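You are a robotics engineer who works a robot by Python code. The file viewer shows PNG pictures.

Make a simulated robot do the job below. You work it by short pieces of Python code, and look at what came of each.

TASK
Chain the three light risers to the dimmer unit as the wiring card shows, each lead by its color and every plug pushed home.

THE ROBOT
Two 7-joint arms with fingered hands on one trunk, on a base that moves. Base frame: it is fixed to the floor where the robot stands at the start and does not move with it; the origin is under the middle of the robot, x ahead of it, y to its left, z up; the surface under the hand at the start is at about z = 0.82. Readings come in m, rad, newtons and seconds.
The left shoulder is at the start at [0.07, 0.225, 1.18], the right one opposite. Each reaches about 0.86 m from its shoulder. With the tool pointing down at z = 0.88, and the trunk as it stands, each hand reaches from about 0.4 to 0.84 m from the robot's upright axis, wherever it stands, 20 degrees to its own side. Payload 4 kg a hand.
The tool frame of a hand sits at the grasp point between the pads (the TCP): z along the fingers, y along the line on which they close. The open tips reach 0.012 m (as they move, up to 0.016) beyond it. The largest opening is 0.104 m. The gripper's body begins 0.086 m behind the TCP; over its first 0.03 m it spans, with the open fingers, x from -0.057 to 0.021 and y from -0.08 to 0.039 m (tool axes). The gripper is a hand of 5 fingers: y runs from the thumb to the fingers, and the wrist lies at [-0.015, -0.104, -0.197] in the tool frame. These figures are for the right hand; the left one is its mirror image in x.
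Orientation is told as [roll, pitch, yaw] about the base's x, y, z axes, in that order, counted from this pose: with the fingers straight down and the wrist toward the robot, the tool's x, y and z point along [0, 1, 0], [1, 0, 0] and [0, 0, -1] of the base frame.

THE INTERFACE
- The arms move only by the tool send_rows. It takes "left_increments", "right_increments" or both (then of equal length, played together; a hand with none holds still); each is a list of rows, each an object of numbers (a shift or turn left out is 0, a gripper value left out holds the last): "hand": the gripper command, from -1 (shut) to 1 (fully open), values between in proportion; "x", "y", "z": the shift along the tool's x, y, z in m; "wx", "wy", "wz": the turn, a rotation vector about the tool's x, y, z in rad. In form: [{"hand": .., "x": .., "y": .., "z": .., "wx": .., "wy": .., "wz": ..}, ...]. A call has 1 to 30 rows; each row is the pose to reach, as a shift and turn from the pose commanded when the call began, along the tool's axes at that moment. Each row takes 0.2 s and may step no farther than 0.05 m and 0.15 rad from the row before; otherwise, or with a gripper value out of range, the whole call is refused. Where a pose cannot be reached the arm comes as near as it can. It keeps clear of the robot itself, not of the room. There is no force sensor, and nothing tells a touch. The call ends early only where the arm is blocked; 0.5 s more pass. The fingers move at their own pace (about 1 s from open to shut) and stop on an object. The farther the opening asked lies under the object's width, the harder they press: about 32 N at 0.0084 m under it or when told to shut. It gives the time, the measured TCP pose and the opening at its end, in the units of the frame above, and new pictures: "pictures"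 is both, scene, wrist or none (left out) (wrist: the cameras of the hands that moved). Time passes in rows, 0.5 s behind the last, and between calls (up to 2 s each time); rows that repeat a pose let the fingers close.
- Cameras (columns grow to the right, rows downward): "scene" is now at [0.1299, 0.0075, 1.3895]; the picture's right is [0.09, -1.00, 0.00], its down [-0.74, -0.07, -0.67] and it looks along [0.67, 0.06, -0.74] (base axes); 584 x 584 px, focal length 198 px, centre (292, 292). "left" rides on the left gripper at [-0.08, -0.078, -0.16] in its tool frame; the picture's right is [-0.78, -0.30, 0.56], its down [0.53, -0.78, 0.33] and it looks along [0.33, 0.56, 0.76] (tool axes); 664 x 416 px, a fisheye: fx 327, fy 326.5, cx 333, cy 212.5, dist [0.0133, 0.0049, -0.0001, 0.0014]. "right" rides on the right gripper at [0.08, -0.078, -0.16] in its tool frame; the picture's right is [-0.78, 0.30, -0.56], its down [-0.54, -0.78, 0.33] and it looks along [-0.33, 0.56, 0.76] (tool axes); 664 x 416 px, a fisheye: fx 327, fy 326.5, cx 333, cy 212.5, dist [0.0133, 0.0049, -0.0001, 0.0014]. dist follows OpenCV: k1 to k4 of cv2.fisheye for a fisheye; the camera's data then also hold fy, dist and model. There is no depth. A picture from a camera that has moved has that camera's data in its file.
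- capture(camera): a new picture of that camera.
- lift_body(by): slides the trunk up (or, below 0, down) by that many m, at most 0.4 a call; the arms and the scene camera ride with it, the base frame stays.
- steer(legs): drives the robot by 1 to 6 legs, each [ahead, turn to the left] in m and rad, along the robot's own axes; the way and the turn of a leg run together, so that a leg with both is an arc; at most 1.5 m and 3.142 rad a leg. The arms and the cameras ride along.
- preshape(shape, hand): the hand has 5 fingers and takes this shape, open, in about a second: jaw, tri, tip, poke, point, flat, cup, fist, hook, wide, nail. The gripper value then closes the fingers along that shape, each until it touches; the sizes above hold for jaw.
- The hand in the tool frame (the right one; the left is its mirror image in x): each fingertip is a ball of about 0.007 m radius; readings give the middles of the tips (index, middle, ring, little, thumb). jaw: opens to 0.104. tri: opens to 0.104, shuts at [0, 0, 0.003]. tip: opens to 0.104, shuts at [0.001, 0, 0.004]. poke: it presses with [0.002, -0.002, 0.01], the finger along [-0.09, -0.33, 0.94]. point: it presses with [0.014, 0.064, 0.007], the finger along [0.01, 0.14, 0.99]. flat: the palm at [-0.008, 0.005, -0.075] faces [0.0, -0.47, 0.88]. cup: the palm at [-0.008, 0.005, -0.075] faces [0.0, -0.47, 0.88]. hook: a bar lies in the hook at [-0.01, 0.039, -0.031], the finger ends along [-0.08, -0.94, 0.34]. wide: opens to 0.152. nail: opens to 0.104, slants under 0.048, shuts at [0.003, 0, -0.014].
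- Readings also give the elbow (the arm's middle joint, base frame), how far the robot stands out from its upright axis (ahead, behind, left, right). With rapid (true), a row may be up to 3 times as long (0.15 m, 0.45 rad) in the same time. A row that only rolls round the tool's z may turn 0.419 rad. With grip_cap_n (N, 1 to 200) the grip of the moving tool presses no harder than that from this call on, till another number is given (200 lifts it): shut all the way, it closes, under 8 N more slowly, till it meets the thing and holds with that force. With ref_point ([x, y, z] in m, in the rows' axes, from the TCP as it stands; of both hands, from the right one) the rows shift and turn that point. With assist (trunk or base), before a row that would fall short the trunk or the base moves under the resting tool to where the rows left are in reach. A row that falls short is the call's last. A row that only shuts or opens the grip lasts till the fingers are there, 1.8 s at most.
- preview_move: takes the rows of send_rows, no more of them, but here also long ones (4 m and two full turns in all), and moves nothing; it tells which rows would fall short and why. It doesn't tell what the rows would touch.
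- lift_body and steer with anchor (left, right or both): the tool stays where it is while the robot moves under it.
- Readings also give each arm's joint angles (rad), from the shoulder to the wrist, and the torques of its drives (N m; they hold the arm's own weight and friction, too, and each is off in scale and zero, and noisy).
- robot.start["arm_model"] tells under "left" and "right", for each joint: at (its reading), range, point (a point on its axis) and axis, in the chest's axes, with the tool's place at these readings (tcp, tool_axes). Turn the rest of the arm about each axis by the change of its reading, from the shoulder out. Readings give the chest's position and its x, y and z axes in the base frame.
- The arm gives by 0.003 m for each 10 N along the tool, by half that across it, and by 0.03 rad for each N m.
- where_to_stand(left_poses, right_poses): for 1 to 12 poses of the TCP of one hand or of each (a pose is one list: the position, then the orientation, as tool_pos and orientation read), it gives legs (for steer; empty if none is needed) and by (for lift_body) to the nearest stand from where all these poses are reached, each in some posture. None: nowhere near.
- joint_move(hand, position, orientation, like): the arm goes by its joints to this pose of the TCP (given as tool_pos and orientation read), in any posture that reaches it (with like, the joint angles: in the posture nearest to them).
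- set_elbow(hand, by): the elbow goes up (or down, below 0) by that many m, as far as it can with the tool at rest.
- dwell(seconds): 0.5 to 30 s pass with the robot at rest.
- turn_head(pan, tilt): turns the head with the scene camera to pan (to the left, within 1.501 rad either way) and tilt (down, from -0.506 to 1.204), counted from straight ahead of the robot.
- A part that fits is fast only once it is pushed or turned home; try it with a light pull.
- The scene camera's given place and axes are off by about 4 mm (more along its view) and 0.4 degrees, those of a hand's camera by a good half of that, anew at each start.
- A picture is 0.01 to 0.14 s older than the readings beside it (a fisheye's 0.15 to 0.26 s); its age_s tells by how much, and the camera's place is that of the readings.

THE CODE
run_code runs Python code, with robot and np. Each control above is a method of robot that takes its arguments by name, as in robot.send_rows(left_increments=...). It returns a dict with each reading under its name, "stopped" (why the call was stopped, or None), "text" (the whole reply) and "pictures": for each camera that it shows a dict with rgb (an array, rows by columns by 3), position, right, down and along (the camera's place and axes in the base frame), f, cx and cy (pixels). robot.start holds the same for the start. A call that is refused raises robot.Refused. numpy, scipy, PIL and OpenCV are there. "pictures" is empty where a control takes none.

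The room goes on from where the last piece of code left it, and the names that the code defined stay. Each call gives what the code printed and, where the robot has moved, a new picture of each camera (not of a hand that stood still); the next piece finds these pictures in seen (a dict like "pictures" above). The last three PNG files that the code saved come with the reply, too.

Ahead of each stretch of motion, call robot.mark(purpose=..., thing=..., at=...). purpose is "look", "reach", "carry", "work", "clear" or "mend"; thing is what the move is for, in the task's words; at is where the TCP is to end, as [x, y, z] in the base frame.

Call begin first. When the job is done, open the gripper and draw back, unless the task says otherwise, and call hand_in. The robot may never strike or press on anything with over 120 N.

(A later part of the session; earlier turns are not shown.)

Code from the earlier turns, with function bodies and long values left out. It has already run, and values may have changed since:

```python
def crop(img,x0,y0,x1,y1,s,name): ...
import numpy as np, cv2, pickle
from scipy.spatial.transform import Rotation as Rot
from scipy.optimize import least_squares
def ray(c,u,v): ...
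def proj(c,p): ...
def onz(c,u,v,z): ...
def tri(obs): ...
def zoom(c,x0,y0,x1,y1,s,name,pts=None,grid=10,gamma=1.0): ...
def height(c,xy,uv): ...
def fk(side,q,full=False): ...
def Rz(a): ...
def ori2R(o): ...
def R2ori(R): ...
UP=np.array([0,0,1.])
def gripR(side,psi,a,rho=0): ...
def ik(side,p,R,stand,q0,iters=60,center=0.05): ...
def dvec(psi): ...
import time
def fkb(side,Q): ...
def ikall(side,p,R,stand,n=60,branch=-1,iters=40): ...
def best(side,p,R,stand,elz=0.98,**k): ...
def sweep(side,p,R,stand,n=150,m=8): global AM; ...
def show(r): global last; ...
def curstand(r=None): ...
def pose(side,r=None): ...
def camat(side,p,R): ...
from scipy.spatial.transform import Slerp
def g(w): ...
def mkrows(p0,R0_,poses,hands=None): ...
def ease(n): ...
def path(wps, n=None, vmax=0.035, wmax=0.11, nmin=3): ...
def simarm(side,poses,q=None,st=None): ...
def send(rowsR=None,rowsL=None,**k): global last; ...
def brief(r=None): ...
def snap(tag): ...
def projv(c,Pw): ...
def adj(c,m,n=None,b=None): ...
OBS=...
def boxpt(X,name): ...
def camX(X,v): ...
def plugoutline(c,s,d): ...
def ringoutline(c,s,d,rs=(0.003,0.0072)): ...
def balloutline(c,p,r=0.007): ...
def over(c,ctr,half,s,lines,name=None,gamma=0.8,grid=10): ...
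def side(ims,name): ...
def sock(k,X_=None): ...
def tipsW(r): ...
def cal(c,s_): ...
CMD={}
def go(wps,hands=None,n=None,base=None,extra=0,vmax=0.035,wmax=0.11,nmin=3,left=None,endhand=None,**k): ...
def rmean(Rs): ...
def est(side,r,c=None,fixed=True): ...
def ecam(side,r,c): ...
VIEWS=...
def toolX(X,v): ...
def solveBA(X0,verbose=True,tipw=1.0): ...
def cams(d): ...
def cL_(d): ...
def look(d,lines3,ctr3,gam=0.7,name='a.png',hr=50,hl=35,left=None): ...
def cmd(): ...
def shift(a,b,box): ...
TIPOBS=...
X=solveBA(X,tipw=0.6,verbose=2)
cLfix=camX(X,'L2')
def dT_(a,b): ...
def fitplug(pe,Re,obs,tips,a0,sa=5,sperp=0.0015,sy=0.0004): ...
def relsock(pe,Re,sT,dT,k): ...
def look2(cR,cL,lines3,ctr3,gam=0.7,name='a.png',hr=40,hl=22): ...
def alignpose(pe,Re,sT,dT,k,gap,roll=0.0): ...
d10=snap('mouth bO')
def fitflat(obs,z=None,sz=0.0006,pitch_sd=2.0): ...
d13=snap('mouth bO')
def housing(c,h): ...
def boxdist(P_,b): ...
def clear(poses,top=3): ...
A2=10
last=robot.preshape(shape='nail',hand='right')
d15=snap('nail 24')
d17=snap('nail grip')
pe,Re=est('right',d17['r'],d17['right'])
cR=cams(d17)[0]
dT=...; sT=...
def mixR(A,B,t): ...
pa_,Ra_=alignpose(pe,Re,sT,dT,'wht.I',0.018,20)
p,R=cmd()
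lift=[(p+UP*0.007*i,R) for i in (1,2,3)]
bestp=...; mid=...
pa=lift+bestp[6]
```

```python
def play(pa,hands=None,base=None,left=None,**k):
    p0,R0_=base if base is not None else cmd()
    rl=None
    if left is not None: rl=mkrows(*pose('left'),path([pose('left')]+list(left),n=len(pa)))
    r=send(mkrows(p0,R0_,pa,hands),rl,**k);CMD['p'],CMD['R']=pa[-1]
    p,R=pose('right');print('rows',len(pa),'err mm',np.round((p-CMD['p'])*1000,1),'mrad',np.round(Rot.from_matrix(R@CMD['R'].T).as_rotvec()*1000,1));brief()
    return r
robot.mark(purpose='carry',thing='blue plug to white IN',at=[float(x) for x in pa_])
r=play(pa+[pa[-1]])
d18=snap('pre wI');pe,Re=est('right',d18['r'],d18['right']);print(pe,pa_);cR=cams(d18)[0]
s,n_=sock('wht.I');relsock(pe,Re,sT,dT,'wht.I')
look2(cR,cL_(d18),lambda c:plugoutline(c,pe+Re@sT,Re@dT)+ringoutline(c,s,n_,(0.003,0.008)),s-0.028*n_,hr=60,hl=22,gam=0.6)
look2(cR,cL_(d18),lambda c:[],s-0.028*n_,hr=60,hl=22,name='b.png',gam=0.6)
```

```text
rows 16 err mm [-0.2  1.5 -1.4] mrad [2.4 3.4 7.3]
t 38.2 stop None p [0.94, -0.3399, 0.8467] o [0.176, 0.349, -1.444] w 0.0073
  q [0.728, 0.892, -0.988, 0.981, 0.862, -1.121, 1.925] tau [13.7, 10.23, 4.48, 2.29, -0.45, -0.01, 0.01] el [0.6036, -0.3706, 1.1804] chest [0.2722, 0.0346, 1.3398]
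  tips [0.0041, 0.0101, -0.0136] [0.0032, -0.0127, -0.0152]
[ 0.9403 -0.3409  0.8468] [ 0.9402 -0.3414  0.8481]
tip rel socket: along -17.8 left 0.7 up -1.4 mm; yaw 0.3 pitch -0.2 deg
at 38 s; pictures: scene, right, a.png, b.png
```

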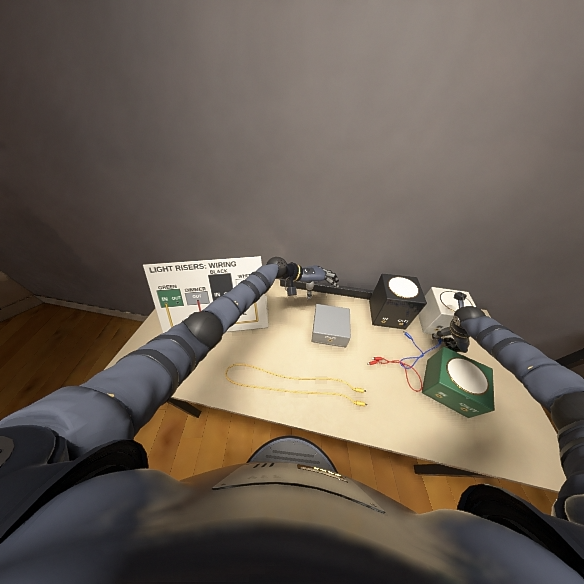

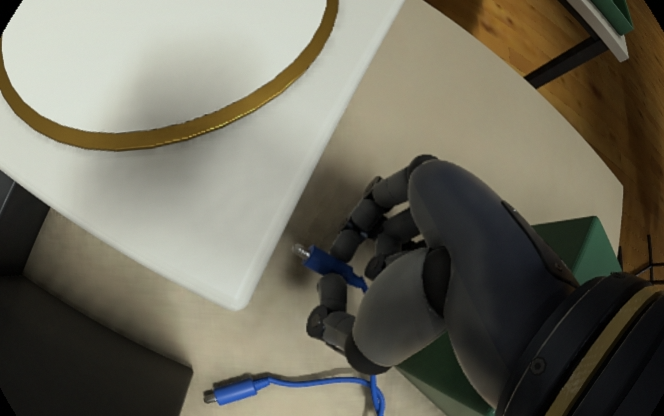

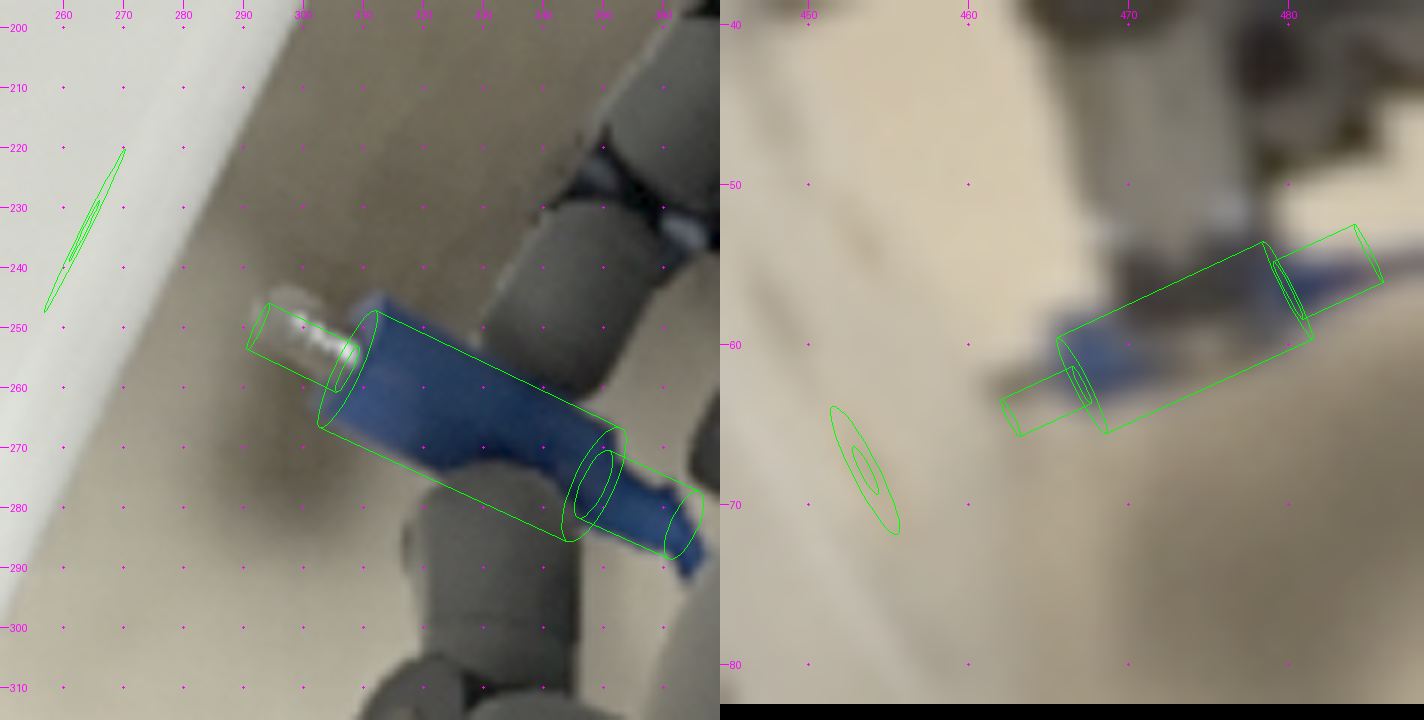

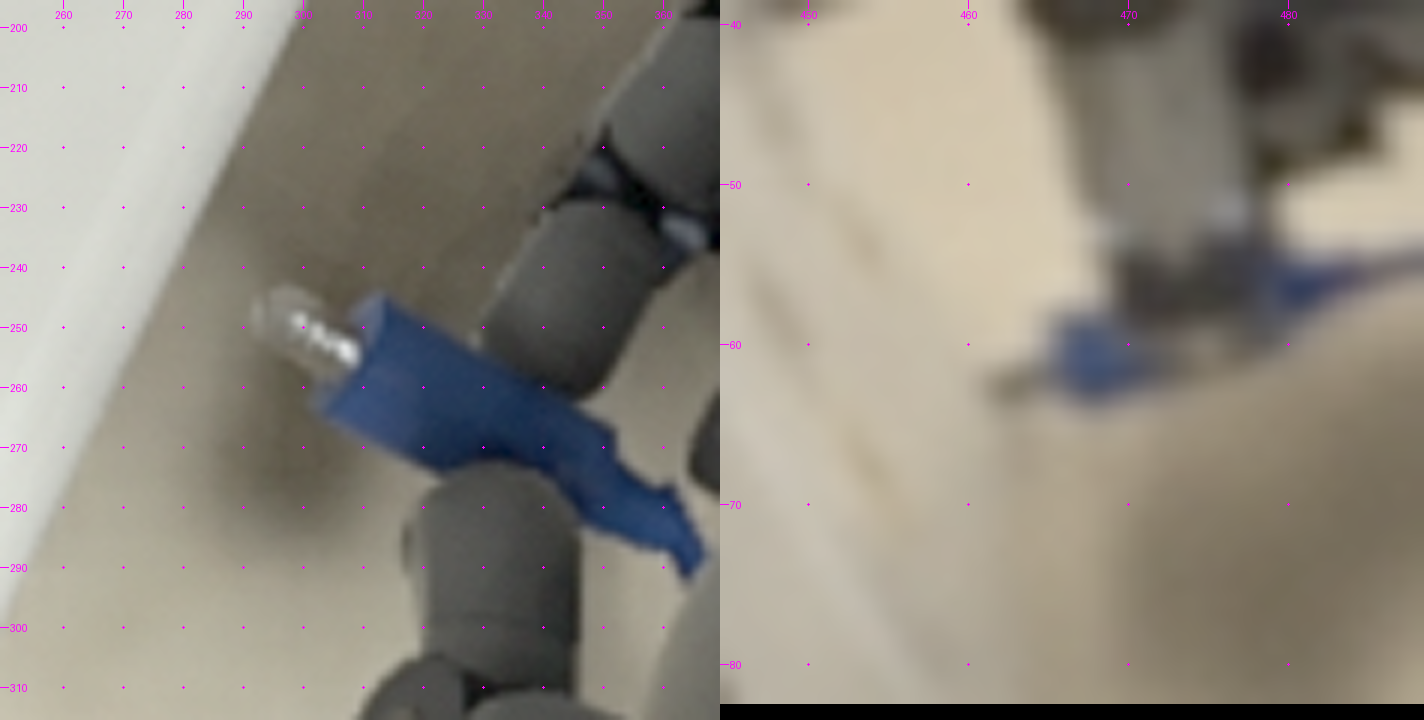

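```python
from scipy.ndimage import map_coordinates, gaussian_filter1d
def discpts(X_,b,th):
    x,y,yaw,h=X_[b];zt,s_=X_['g'][:2];r,dz=X_['disc']
    c=np.array([x,y,zt+h+dz])+dvec(np.degrees(yaw))*s_/2
    return c+r*np.c_[np.cos(th),np.sin(th),0*th]
def findedge(c,X_,b,n=72,w=7,minc=60):
    th=np.linspace(0,2*np.pi,n,endpoint=False);Pw=discpts(X_,b,th);uv=projv(c,Pw);t=projv(c,discpts(X_,b,th+0.01))-uv
    nr=np.c_[t[:,1],-t[:,0]];nr/=np.linalg.norm(nr,axis=1)[:,None]
    ctr=projv(c,Pw.mean(0))[0]
    if np.mean(np.sum(nr*(uv-ctr),1))<0: nr=-nr
    B=c['rgb'][...,2].astype(float);out=[];ss=np.arange(-w,w+0.01,0.1)
    for i in range(n):
        q=uv[i]+np.outer(ss,nr[i])
        if q[:,0].min()<2 or q[:,0].max()>661 or q[:,1].min()<2 or q[:,1].max()>413 or np.hypot(*(uv[i]-[333,212]))>355: continue
        pr=map_coordinates(B,[q[:,1],q[:,0]],order=1);gr=gaussian_filter1d(pr,5,order=1);j=gr.argmin()
        if j<12 or j>len(ss)-13: continue
        hi=pr[max(0,j-20)];lo=pr[j:j+25].min()
        if hi-lo<minc or hi<130: continue
        out.append((th[i],q[j],nr[i]))
    return out
X['disc']=np.array([0.0535,0.002])
VIEWS['R18']=(ecam('right',d18['r'],d18['right']),'right',0);X['nR18']=np.zeros(6);OBS['R18']={'blk.bfr':(192,367.5)}
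VIEWS['R10']=(ecam('right',d10['r'],d10['right']),'right',0);X['nR10']=np.zeros(6);OBS['R10']={'blk.O':(278.3,267)}
VIEWS['R13']=(ecam('right',d13['r'],d13['right']),'right',0);X['nR13']=np.zeros(6);OBS['R13']={'blk.O':(272.8,267)}
ims=[]
for v,b in (('R18','wht'),('R2','grn'),('R13','blk')):
    c=camX(X,v);L=projv(c,discpts(X,b,np.linspace(0,2*np.pi,60)));ctr=np.clip(L.mean(0),[110,80],[550,330])
    ims.append(over(c,ctr,(170 if v=='R18' else 100,90),2,[L]))
side(ims,'a.png')
zoom(d15['right'],180,0,520,230,4,'b.png',gamma=0.8)
zoom(d17['right'],170,0,520,215,4,'c.png',gamma=0.8)
```

```text
at 38 s; pictures: a.png, b.png, c.png
```

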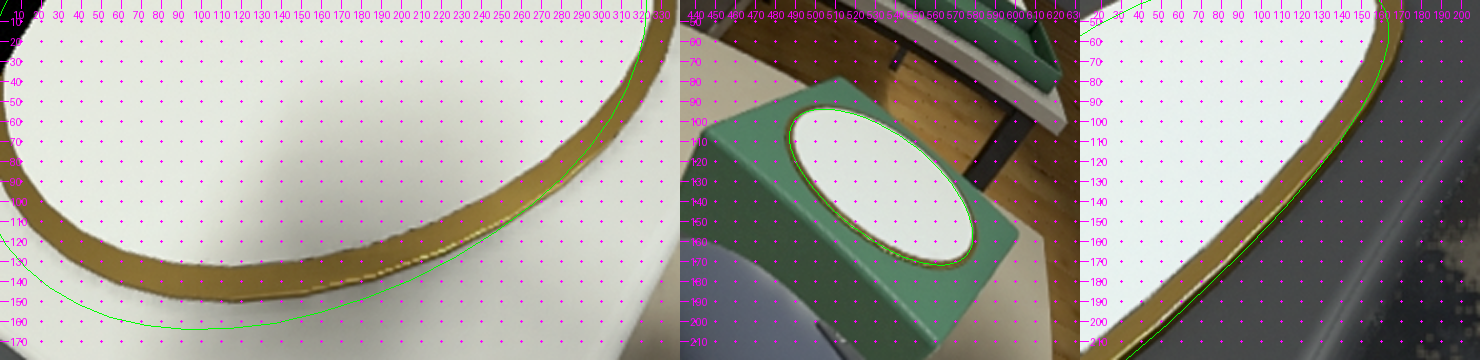

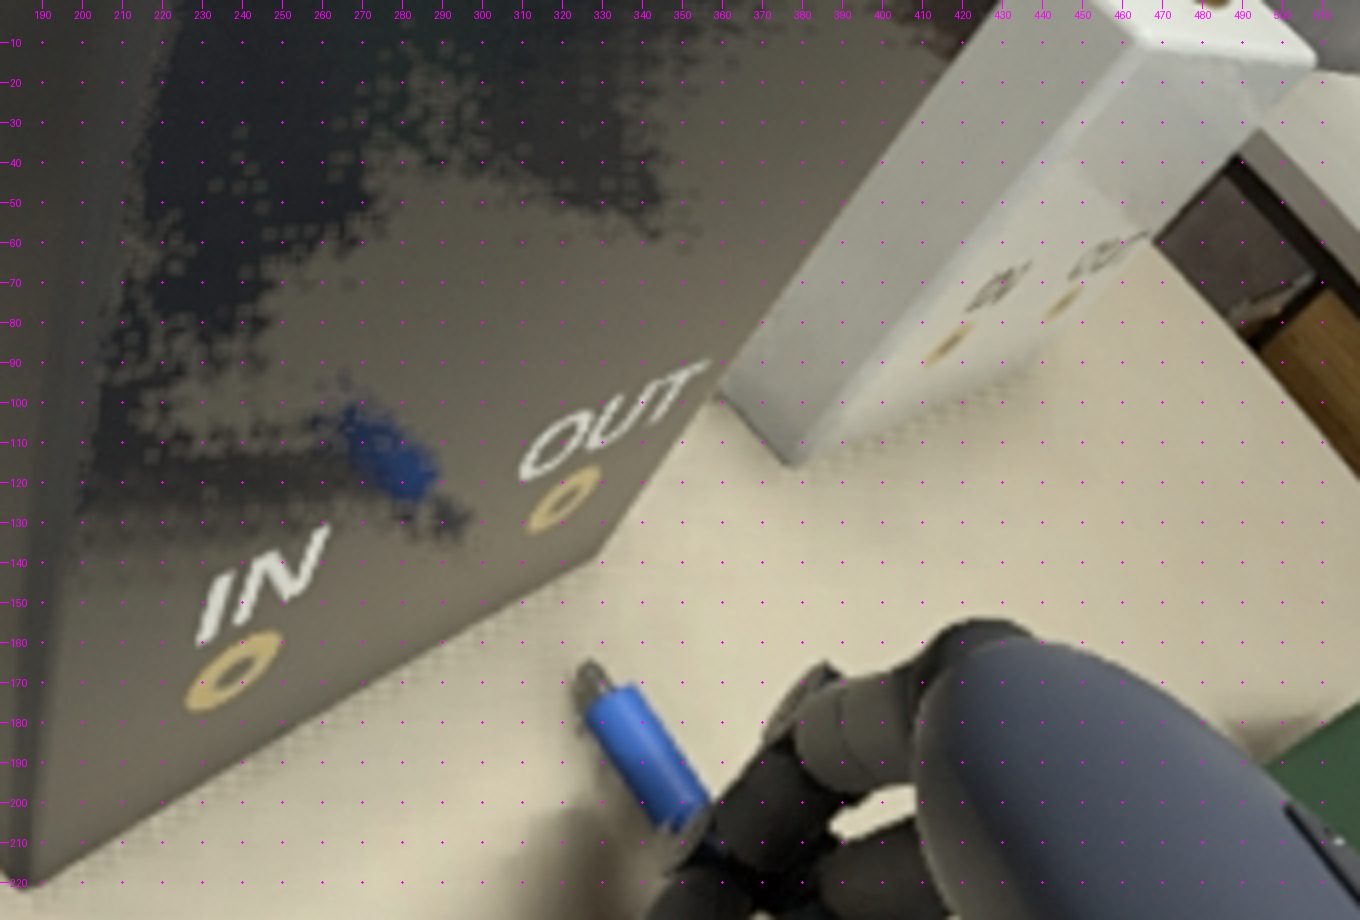

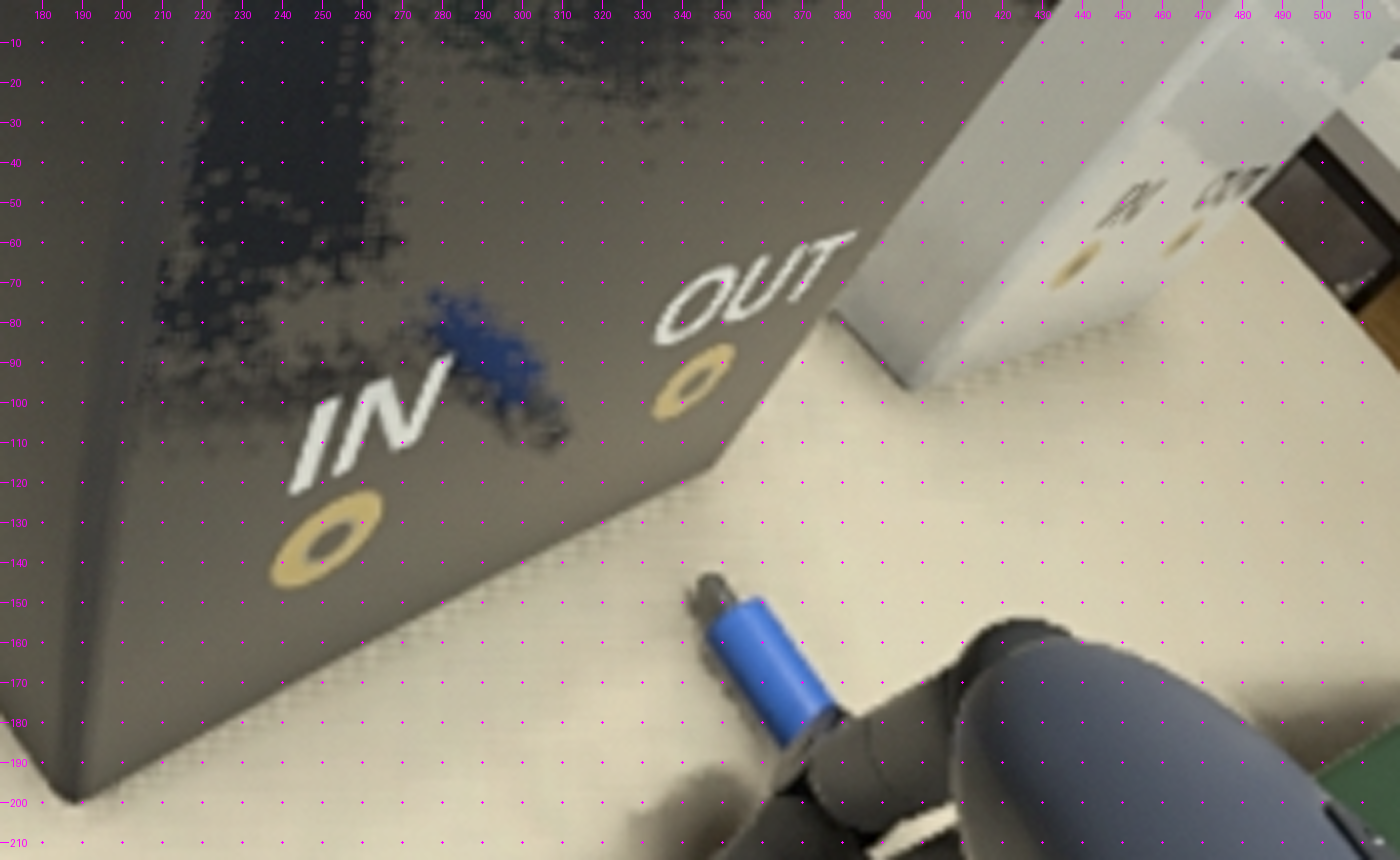

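```python
def addview(v,d,obs):
    VIEWS[v]=(ecam('right',d['r'],d['right']),'right',0);X['n'+v]=np.zeros(6);OBS[v]=obs
addview('R15',d15,{'blk.I':(237.8,167.2),'blk.O':(320.3,124.4),'wht.I':(416.6,85.6),'wht.O':(444.9,75.6),'wht.bfl':(377.8,116)})
addview('R17',d17,{'blk.I':(251,134.1),'blk.O':(342.8,94.8),'wht.I':(438.7,65.7),'wht.O':(465.3,59),'wht.bfl':(397.8,97.3)})
EDG={}
from scipy.sparse import lil_matrix
def solveBA(X0,verbose=True,tipw=0.6,free=None):
    X0=dict(X0)
    keys=[k for k in X0 if free is None or k in free];sz=np.cumsum([0]+[len(X0[k]) for k in keys])
    def un(x):
        o=dict(X0);o.update({k:x[sz[i]:sz[i+1]] for i,k in enumerate(keys)});return o
    vs=[v for v in VIEWS if free is None or 'n'+v in free]
    def res(x,detail=False):
        X=un(x);r=[];D={};C={}
        for v in vs:
            o=OBS[v];c=C[v]=camX(X,v)
            if o:
                Pw=np.array([boxpt(X,k) if '.' in k else X[k] for k in o])
                e=projv(c,Pw)-np.array(list(o.values()))
                dist=np.linalg.norm(Pw-c['position'],axis=1)
                sg=np.array([0.25 if ('.' in k and len(k)==5) else 0.45+0.2/dd for k,dd in zip(o,dist)])
                r.append((e/sg[:,None]).ravel());D[v]=dict(zip(o,np.round(e,1)))
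            r.append(X['n'+v]/np.array([0.0006]*3+[0.0009]*3))
        for (v,b),(th,uv,nr) in EDG.items():
            if v not in C: continue
            Pw=discpts(X,b,th);e=np.sum((projv(C[v],Pw)-uv)*nr,1);dd=np.linalg.norm(Pw-C[v]['position'],axis=1)
            r.append(e/(0.3+0.06/dd)/np.sqrt(max(1,len(e)/8)));D[v+b]={'rms':np.array([np.sqrt(np.mean(e**2)),len(e)]).round(2)}
        if free is None:
            D['tips']={}
            for i,(v,vt,pt,uv) in enumerate(TIPOBS):
                p,R=toolX(X,vt);e=projv(C[v],p+R@pt)[0]-uv;r.append(e*tipw/0.8);D['tips'][i]=np.round(e,1)
            for s_ in ('right','left'): r.append(X[s_]/np.array([0.0017,0.0017,0.003,0.003,0.003,0.003]))
            r.append(X['base']/np.array([0.002,0.002,0.002]))
        return D if detail else np.concatenate(r)
    s=least_squares(res,np.concatenate([X0[k] for k in keys]),loss='soft_l1',x_scale=0.001,max_nfev=25)
    X=un(s.x)
    cov=np.linalg.pinv(s.jac.T@s.jac);sd=np.sqrt(np.diag(cov))
    if verbose:
        for i,k in enumerate(keys):
            if (k[0]!='n' or verbose>1) and k not in ('b1','b2','r1','r2','y1','y2'): print(k,X[k],'+-',np.round(sd[sz[i]:sz[i+1]]*1000,1))
        for v,dv in res(s.x,True).items():
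            o={k:tuple(float(t) for t in e) for k,e in dv.items() if np.abs(e).max()>1.2 or v=='tips'}
            if o: print(v,o)
        print('cost',s.cost,len(s.fun))
    return X
def edges(pairs,ws=None):
    for v,b in pairs:
        c=camX(X,v);dd=np.linalg.norm(discpts(X,b,np.zeros(1))[0]-c['position'])
        o=findedge(c,X,b,w=ws or max(3.5,2.0/dd))
        if len(o)>=6: EDG[(v,b)]=tuple(np.array(z) for z in zip(*o))
X['disc']=np.array([0.051,0.002])
pairs=[('R0','blk'),('R0','wht'),('R2','grn'),('R2','blk'),('R7','grn'),('R9','grn'),('R9','blk'),('R10','grn'),('R10','blk'),('R13','grn'),('R13','blk'),('R18','wht'),('R15','grn'),('L2','blk'),('R1','blk')]
edges(pairs);t0=time.time();X=solveBA(X,verbose=0);edges(pairs,3.5);X=solveBA(X,verbose=2);print(time.time()-t0)
```

```text
g [0.8234 0.1368 0.0374 0.035  0.0014] +- [1.2 0.4 0.4 0.1 0.2]
dim [0.7938 0.0545 0.1671 0.0756] +- [0.7 0.7 3.5 0.7]
blk [ 0.9606 -0.1698  0.1832  0.1754] +- [0.6 0.6 2.3 0.6]
wht [ 0.9917 -0.3737  0.1415  0.1362] +- [0.6 0.8 2.9 0.7]
grn [ 0.7113 -0.3488 -0.2193  0.1058] +- [0.6 0.7 4.7 0.6]
right [-0.0007 -0.0012  0.0014 -0.0013  0.0023 -0.001 ] +- [0.5 0.5 1.2 0.9 1.1 1.4]
left [-0.0004 -0.0007  0.0036 -0.0011 -0.0024  0.0019] +- [1.1 1.  1.4 1.9 2.  1.7]
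base [ 0.0002  0.0001 -0.0004] +- [0.9 1.1 1.1]
nR0 [-0.0001 -0.      0.0006 -0.0002  0.     -0.0001] +- [0.6 0.6 0.7 0.8 0.8 0.8]
nL0 [ 0.0001  0.      0.0002  0.0001 -0.0004  0.0001] +- [0.6 0.6 0.6 0.9 0.9 0.8]
nR1 [-0.0004  0.0001 -0.     -0.      0.0005 -0.    ] +- [0.7 0.5 0.6 0.8 1.  0.8]
nR2 [ 0.0004 -0.0004 -0.0003  0.0007  0.      0.    ] +- [0.4 0.4 0.4 0.8 0.8 0.7]
nL2 [ 0.     -0.0001 -0.0002  0.0004  0.0001  0.    ] +- [0.5 0.6 0.6 1.  0.9 0.8]
nR7 [-0.     -0.0011  0.0018 -0.0004 -0.0013 -0.0008] +- [0.4 0.4 0.4 0.9 1.2 1. ]
nR9 [-0.      0.0001  0.0002  0.0002 -0.0002 -0.0007] +- [0.3 0.3 0.3 0.7 0.8 0.8]
disc [0.0521 0.0038] +- [0.1 0.4]
nR18 [-0.      0.0037  0.0002  0.0001  0.0002  0.0002] +- [0.5 0.8 0.6 0.9 0.9 0.9]
nR10 [ 0.0001  0.0004 -0.0002 -0.0004  0.0012  0.0003] +- [0.3 0.4 0.3 0.8 1.1 0.8]
nR13 [-0.0001 -0.0001 -0.0005 -0.      0.0004  0.0002] +- [0.3 0.3 0.3 0.8 0.8 0.8]
nR15 [ 0.0003  0.0001 -0.0002  0.0001 -0.0004  0.0001] +- [0.4 0.3 0.4 0.8 0.9 0.7]
nR17 [-0.0002 -0.0002 -0.0005  0.0001  0.0001  0.0001] +- [0.4 0.4 0.5 0.8 0.9 0.7]
L2 {'dim.bfl': (-0.9, -1.4), 'wht.tfl': (-0.2, -1.5)}
R9 {'blk.bfr': (-0.2, -2.6)}
R18 {'blk.bfr': (1.7, 3.3)}
R0blk {'rms': (0.39, 67.0)}
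R0wht {'rms': (0.75, 52.0)}
R2grn {'rms': (0.13, 72.0)}
R2blk {'rms': (0.15, 46.0)}
R7grn {'rms': (0.18, 72.0)}
R9grn {'rms': (0.14, 72.0)}
R9blk {'rms': (0.24, 20.0)}
R10grn {'rms': (0.16, 72.0)}
R10blk {'rms': (0.24, 35.0)}
R13grn {'rms': (0.15, 72.0)}
R13blk {'rms': (0.26, 35.0)}
R18wht {'rms': (0.66, 15.0)}
R15grn {'rms': (0.19, 60.0)}
L2blk {'rms': (0.43, 72.0)}
R1blk {'rms': (0.18, 47.0)}
tips {0: (-0.9, -0.9), 1: (1.2, -0.5)}
cost 67.70007557230855 1160
35.81831479072571
at 38 s; pictures: none, as the robot has not moved
```

```python
def boxlines(c,b,X_=None):
    X_=X_ or X;L=[]
    for e in [('tfl','tfr'),('tfl','tbl'),('tfr','tbr'),('tbl','tbr'),('bfl','bfr'),('bfl','bbl'),('bfl','tfl'),('bfr','tfr'),('bfr','bbr')]:
        A,B=boxpt(X_,b+'.'+e[0]),boxpt(X_,b+'.'+e[1]);L.append(projv(c,np.linspace(A,B,25)))
    return L
c=adj(VIEWS['R18'][0],X['right']);c2=camX(X,'R18')
th=np.linspace(0,2*np.pi,100)
over(c,(230,208),(230,208),3,boxlines(c,'wht')+boxlines(c,'blk')+[projv(c,discpts(X,'wht',th))],'a.png',grid=20)
over(c2,(230,208),(230,208),3,boxlines(c2,'wht')+boxlines(c2,'blk')+[projv(c2,discpts(X,'wht',th))],'b.png',grid=20)
c=camX(X,'R0');a=over(c,(420,95),45,8,boxlines(c,'wht')+[projv(c,discpts(X,'wht',th))]);b=over(c,(360,40),45,8,boxlines(c,'blk')+[projv(c,discpts(X,'blk',th))]);side([a,b],'c.png')
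```

```text
at 38 s; pictures: a.png, b.png, c.png
```

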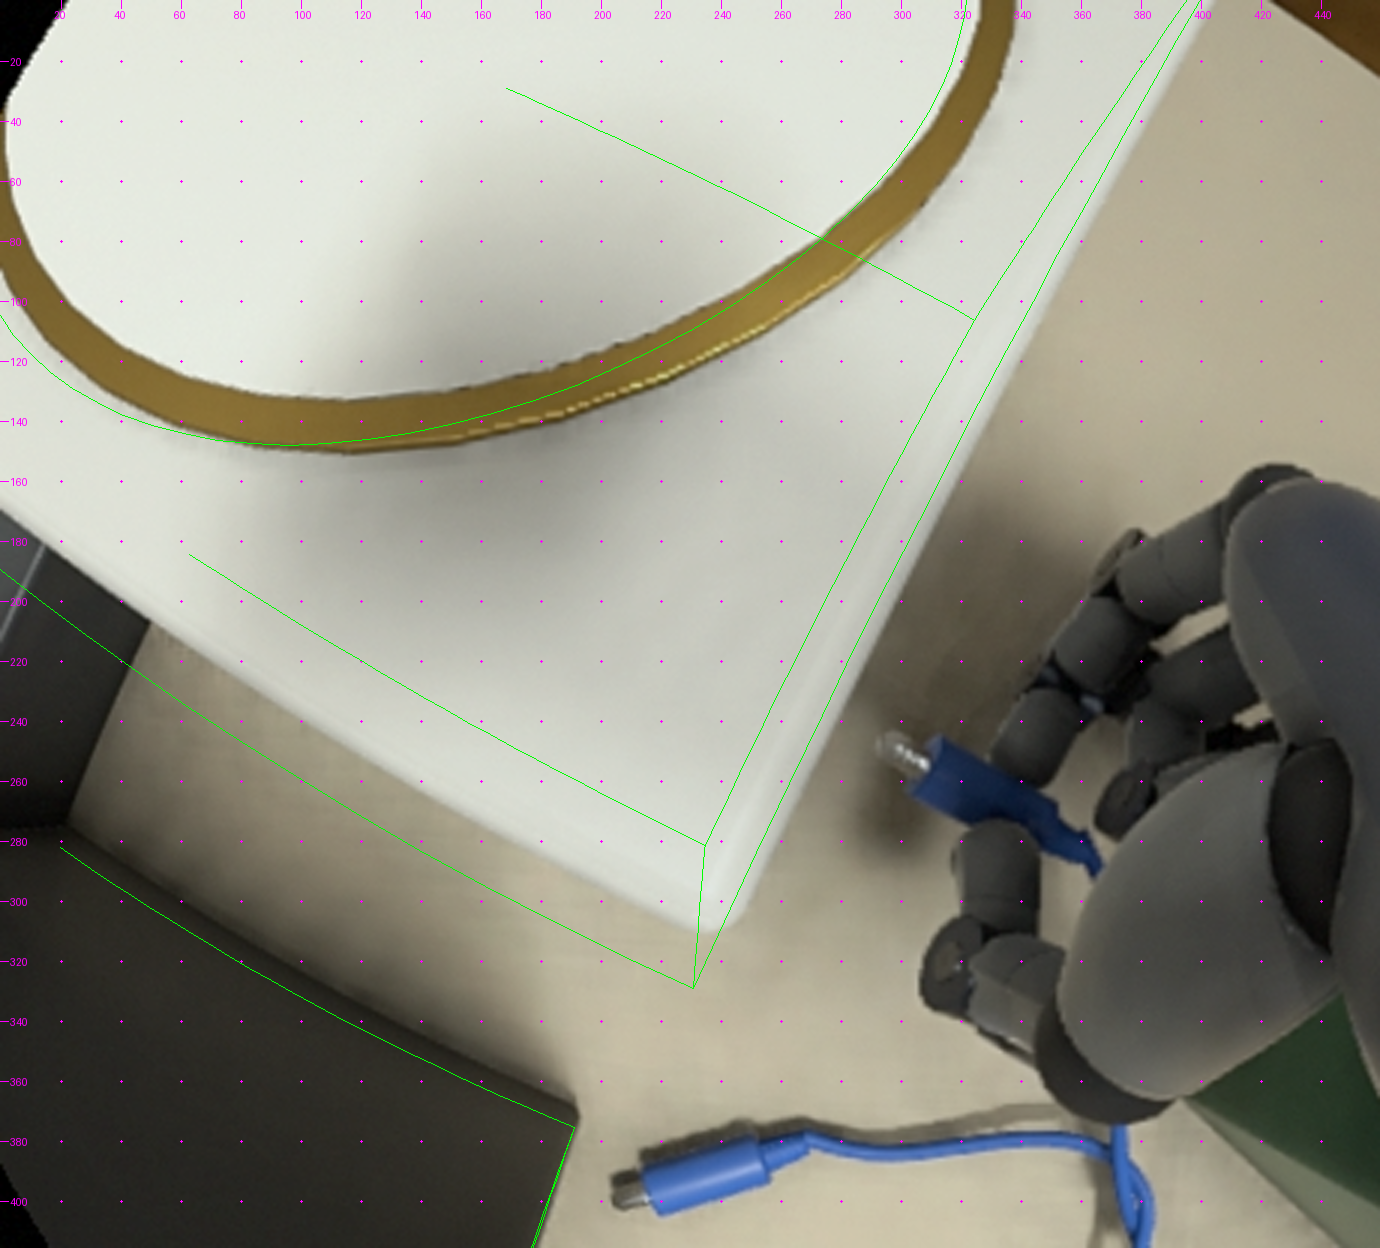

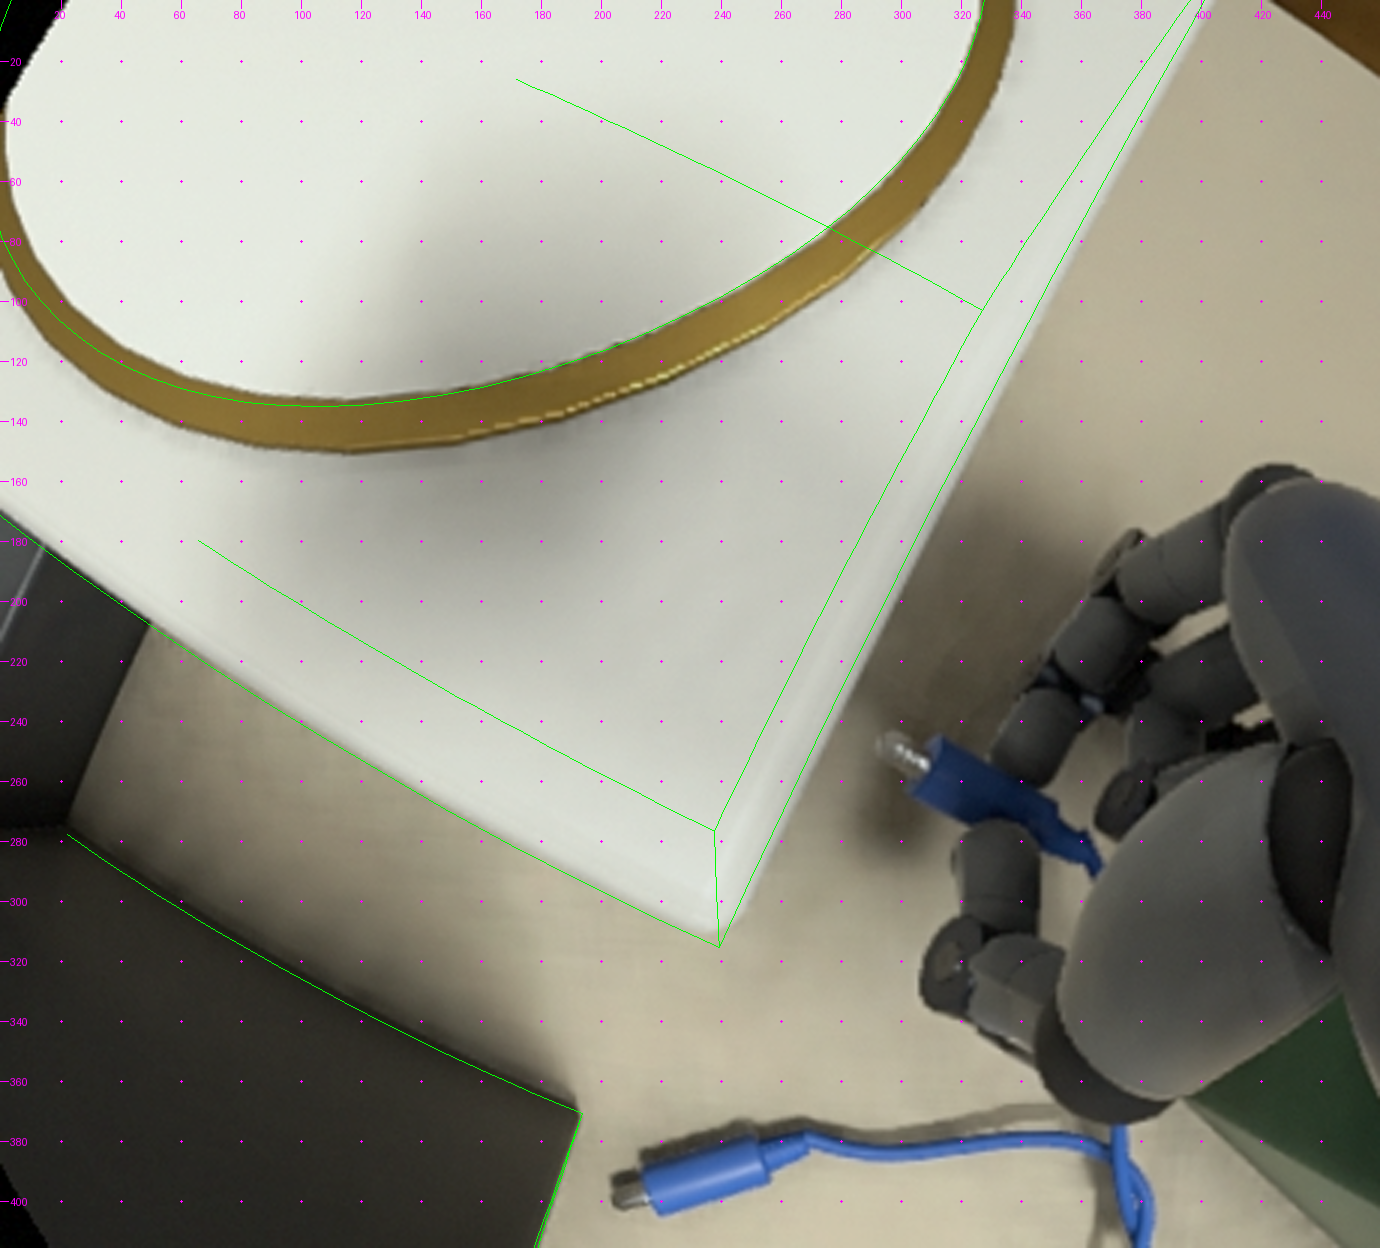

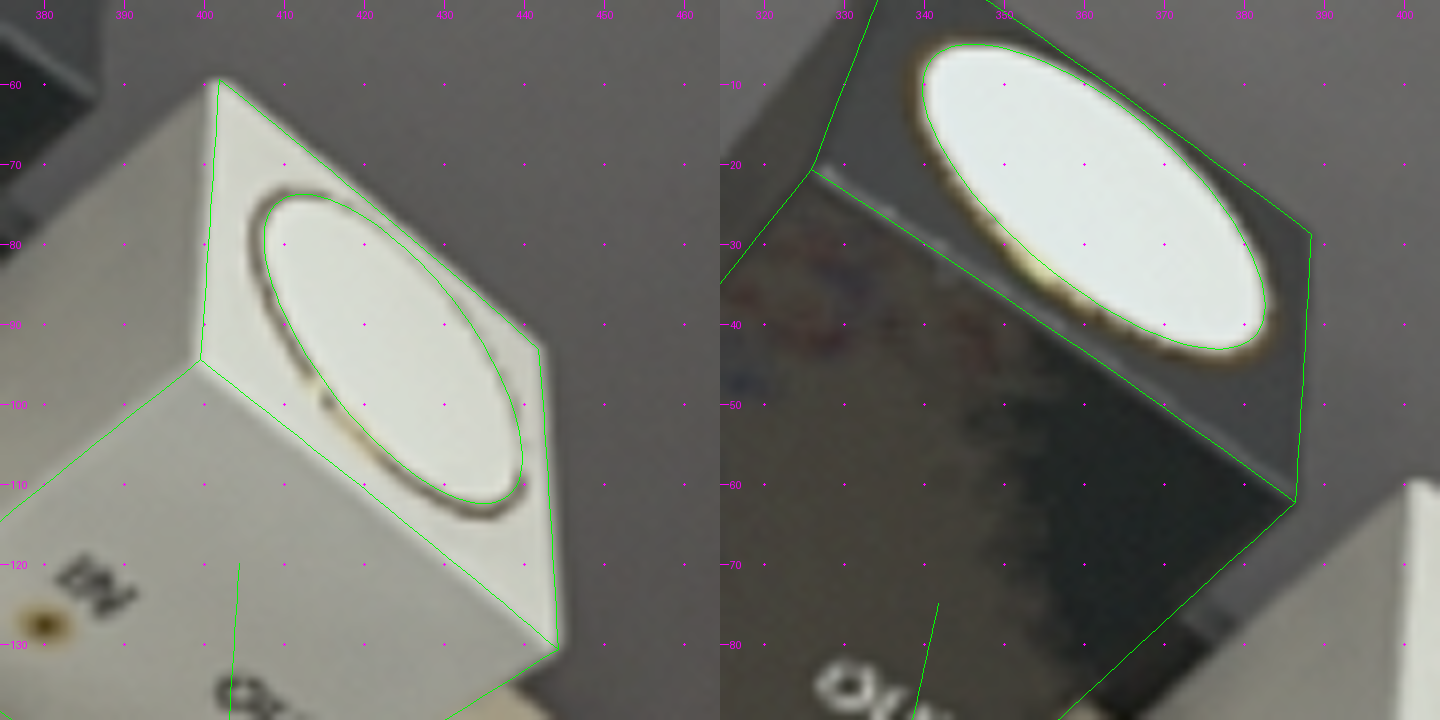

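```python
last=robot.dwell(seconds=0.5);brief()
d19=snap('pre wI settled');print(d19['right']['age_s'],d18['right']['age_s'])
EDG.pop(('R18','wht'));VIEWS.pop('R18');OBS.pop('R18');X.pop('nR18');EDG.pop(('R0','wht'))
addview('R19',d19,{});c=camX(X,'R19');pe,Re=toolX(X,'R19')
over(c,(230,208),(230,208),3,boxlines(c,'wht')+boxlines(c,'blk')+[projv(c,discpts(X,'wht',th))],'b.png',grid=20)
s,n_=sock('wht.I')
look2(c,cL_(d19),lambda c:plugoutline(c,pe+Re@sT,Re@dT)+ringoutline(c,s,n_,(0.003,0.008)),s-0.028*n_,hr=60,hl=22,gam=0.6)
```

```text
t 38.7 stop None p [0.94, -0.3396, 0.847] o [0.176, 0.348, -1.447] w 0.0073
  q [0.728, 0.892, -0.99, 0.983, 0.86, -1.122, 1.927] tau [13.52, 10.93, 4.46, 2.05, -0.39, -0.05, 0.0] el [0.6036, -0.3706, 1.1804] chest [0.2721, 0.0347, 1.3397]
  tips [0.0041, 0.0101, -0.0136] [0.0032, -0.0127, -0.0152]
0.249 0.24
at 39 s; pictures: scene, b.png, a.png
```

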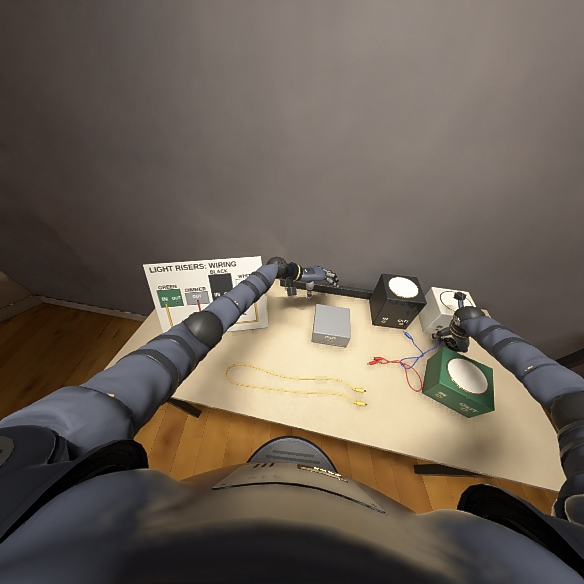

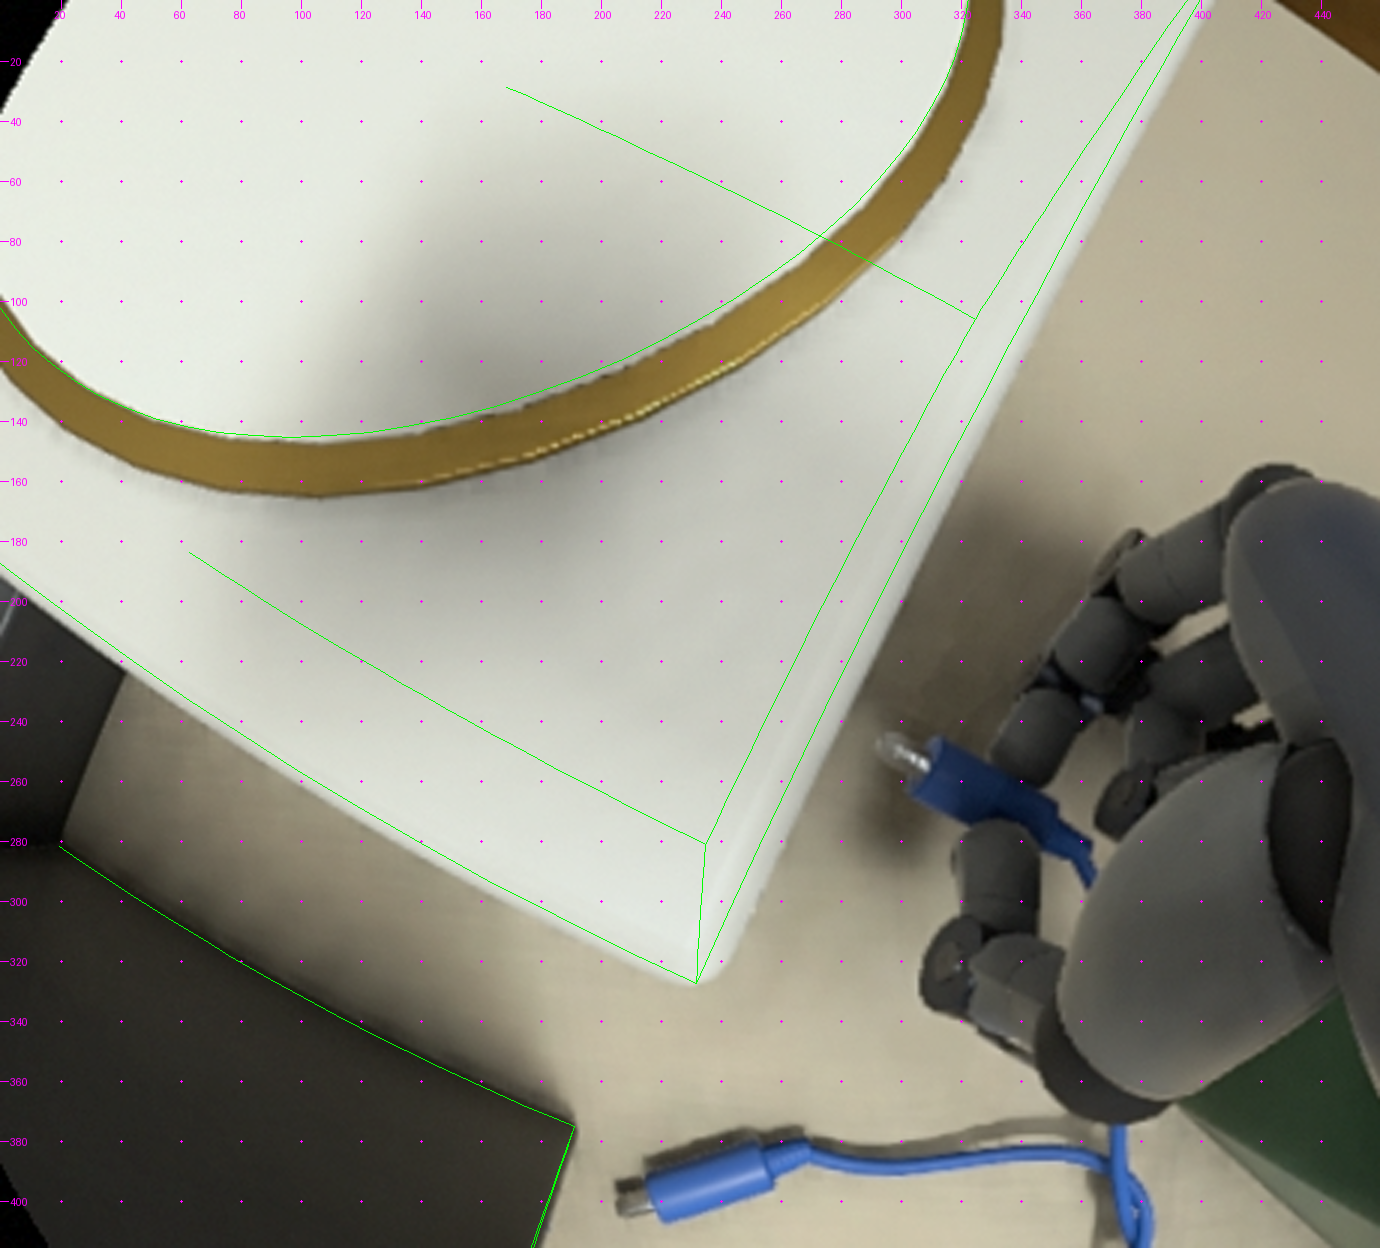

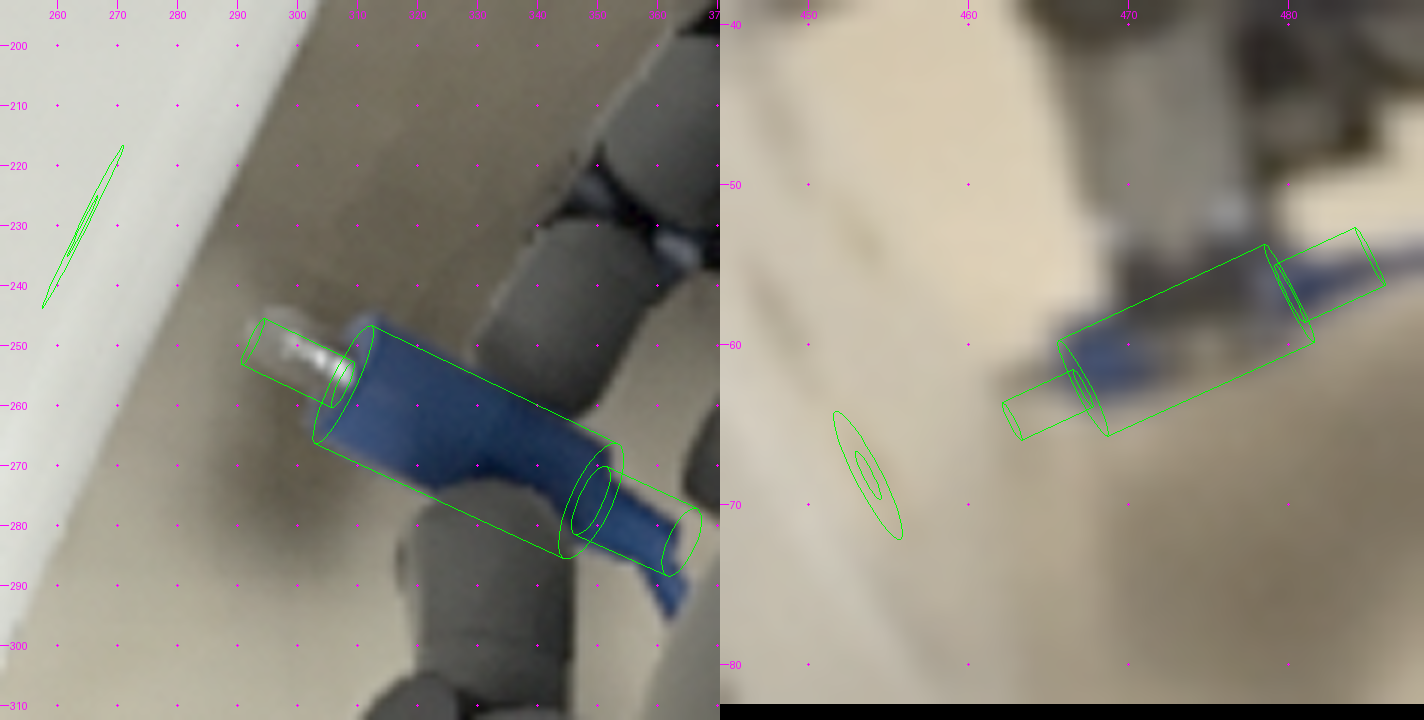

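```python
edges([('R19','wht')],6);print(len(EDG[('R19','wht')][0]))
OBS['R19']={'blk.bfr':(191.3,373.5)}
X=solveBA(X,verbose=2)
def chroma(c,kind):
    a=c['rgb'].astype(float)
    m={'blue':a[...,2]-a[...,0],'gold':(a[...,0]-a[...,2])/(a.sum(2)+1)*600,'red':a[...,0]-a[...,1],'yel':(a[...,0]+a[...,1])/2-a[...,2],'lum':a.mean(2)}[kind]
    return m
def cz(c,kind,ctr,half,s,lines=[]):
    m=chroma(c,kind);x0,y0=int(ctr[0]-half),int(ctr[1]-half);w=m[max(0,y0):y0+2*half,max(0,x0):x0+2*half];lo,hi=np.percentile(w,[0.5,99.9])
    o=dict(c);o['rgb']=np.repeat(np.clip((m-lo)/(hi-lo)*255,0,255).astype(np.uint8)[...,None],3,2)
    return over(o,ctr,half,s,lines,gamma=1,grid=5)
cL=cL_(d19);cR=camX(X,'R19')
side([cz(cL,'gold',(454,61),14,24),cz(cL,'blue',(474,59),16,22)],'a.png')
side([cz(cL,'lum',(464,63),10,34),over(cR,(328,266),44,8,[],gamma=0.5,grid=5)],'b.png')
```

```text
22
g [0.8238 0.1367 0.0374 0.035  0.0014] +- [1.1 0.4 0.4 0.1 0.2]
dim [0.7937 0.0546 0.1671 0.0756] +- [0.7 0.7 3.5 0.7]
blk [ 0.9605 -0.1696  0.1831  0.1755] +- [0.6 0.6 2.2 0.6]
wht [ 0.9915 -0.3734  0.1418  0.1351] +- [0.6 0.7 2.9 0.8]
grn [ 0.7113 -0.3486 -0.2192  0.1059] +- [0.6 0.7 4.6 0.6]
right [-0.0006 -0.0012  0.0011 -0.0012  0.002  -0.001 ] +- [0.5 0.5 1.2 0.9 1.  1.4]
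left [-0.0006 -0.0009  0.0034 -0.0014 -0.0024  0.0021] +- [1.1 1.  1.4 2.  2.  1.7]
base [ 0.0003 -0.     -0.0003] +- [0.9 1.1 1.1]
nR0 [-0.0001 -0.0001  0.0005 -0.0003 -0.     -0.0001] +- [0.6 0.6 0.6 0.8 0.8 0.8]
nL0 [ 0.0001  0.0001  0.0002  0.0001 -0.0004  0.0001] +- [0.6 0.6 0.6 0.9 0.9 0.8]
nR1 [-0.0003  0.0002 -0.     -0.      0.0005  0.    ] +- [0.6 0.5 0.5 0.8 0.9 0.8]
nR2 [ 0.0004 -0.0003 -0.0003  0.0007  0.0001  0.0001] +- [0.4 0.4 0.4 0.8 0.8 0.7]
nL2 [ 0.     -0.0001 -0.0001  0.0005  0.0001  0.    ] +- [0.5 0.6 0.6 1.  0.9 0.8]
nR7 [ 0.     -0.001   0.0018 -0.0004 -0.0014 -0.0007] +- [0.4 0.4 0.4 0.9 1.2 1. ]
nR9 [-0.      0.0002  0.0002  0.0002 -0.0001 -0.0007] +- [0.3 0.3 0.3 0.7 0.8 0.8]
disc [0.0521 0.0036] +- [0.1 0.4]
nR10 [ 0.      0.0005 -0.0002 -0.0003  0.0012  0.0003] +- [0.3 0.4 0.3 0.8 1.1 0.8]
nR13 [-0.0001 -0.0001 -0.0005  0.      0.0004  0.0002] +- [0.3 0.3 0.3 0.8 0.8 0.8]
nR15 [ 0.0002  0.0001 -0.0002  0.0001 -0.0004  0.0001] +- [0.4 0.3 0.4 0.8 0.9 0.7]
nR17 [-0.0003 -0.0002 -0.0005  0.0001  0.0001  0.0002] +- [0.4 0.4 0.5 0.8 0.9 0.7]
nR19 [0.     0.0006 0.0002 0.0001 0.0001 0.0001] +- [0.5 0.6 0.6 0.9 0.9 0.9]
L2 {'dim.bfl': (-0.9, -1.4)}
R9 {'blk.bfr': (-0.2, -2.6)}
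R0blk {'rms': (0.39, 67.0)}
R2grn {'rms': (0.13, 72.0)}
R2blk {'rms': (0.15, 46.0)}
R7grn {'rms': (0.19, 72.0)}
R9grn {'rms': (0.14, 72.0)}
R9blk {'rms': (0.25, 20.0)}
R10grn {'rms': (0.16, 72.0)}
R10blk {'rms': (0.23, 35.0)}
R13grn {'rms': (0.15, 72.0)}
R13blk {'rms': (0.26, 35.0)}
R15grn {'rms': (0.18, 60.0)}
L2blk {'rms': (0.43, 72.0)}
R1blk {'rms': (0.18, 47.0)}
R19wht {'rms': (0.31, 22.0)}
tips {0: (-0.9, -0.8), 1: (1.1, -0.6)}
cost 48.33076618429908 1115
at 39 s; pictures: a.png, b.png
```

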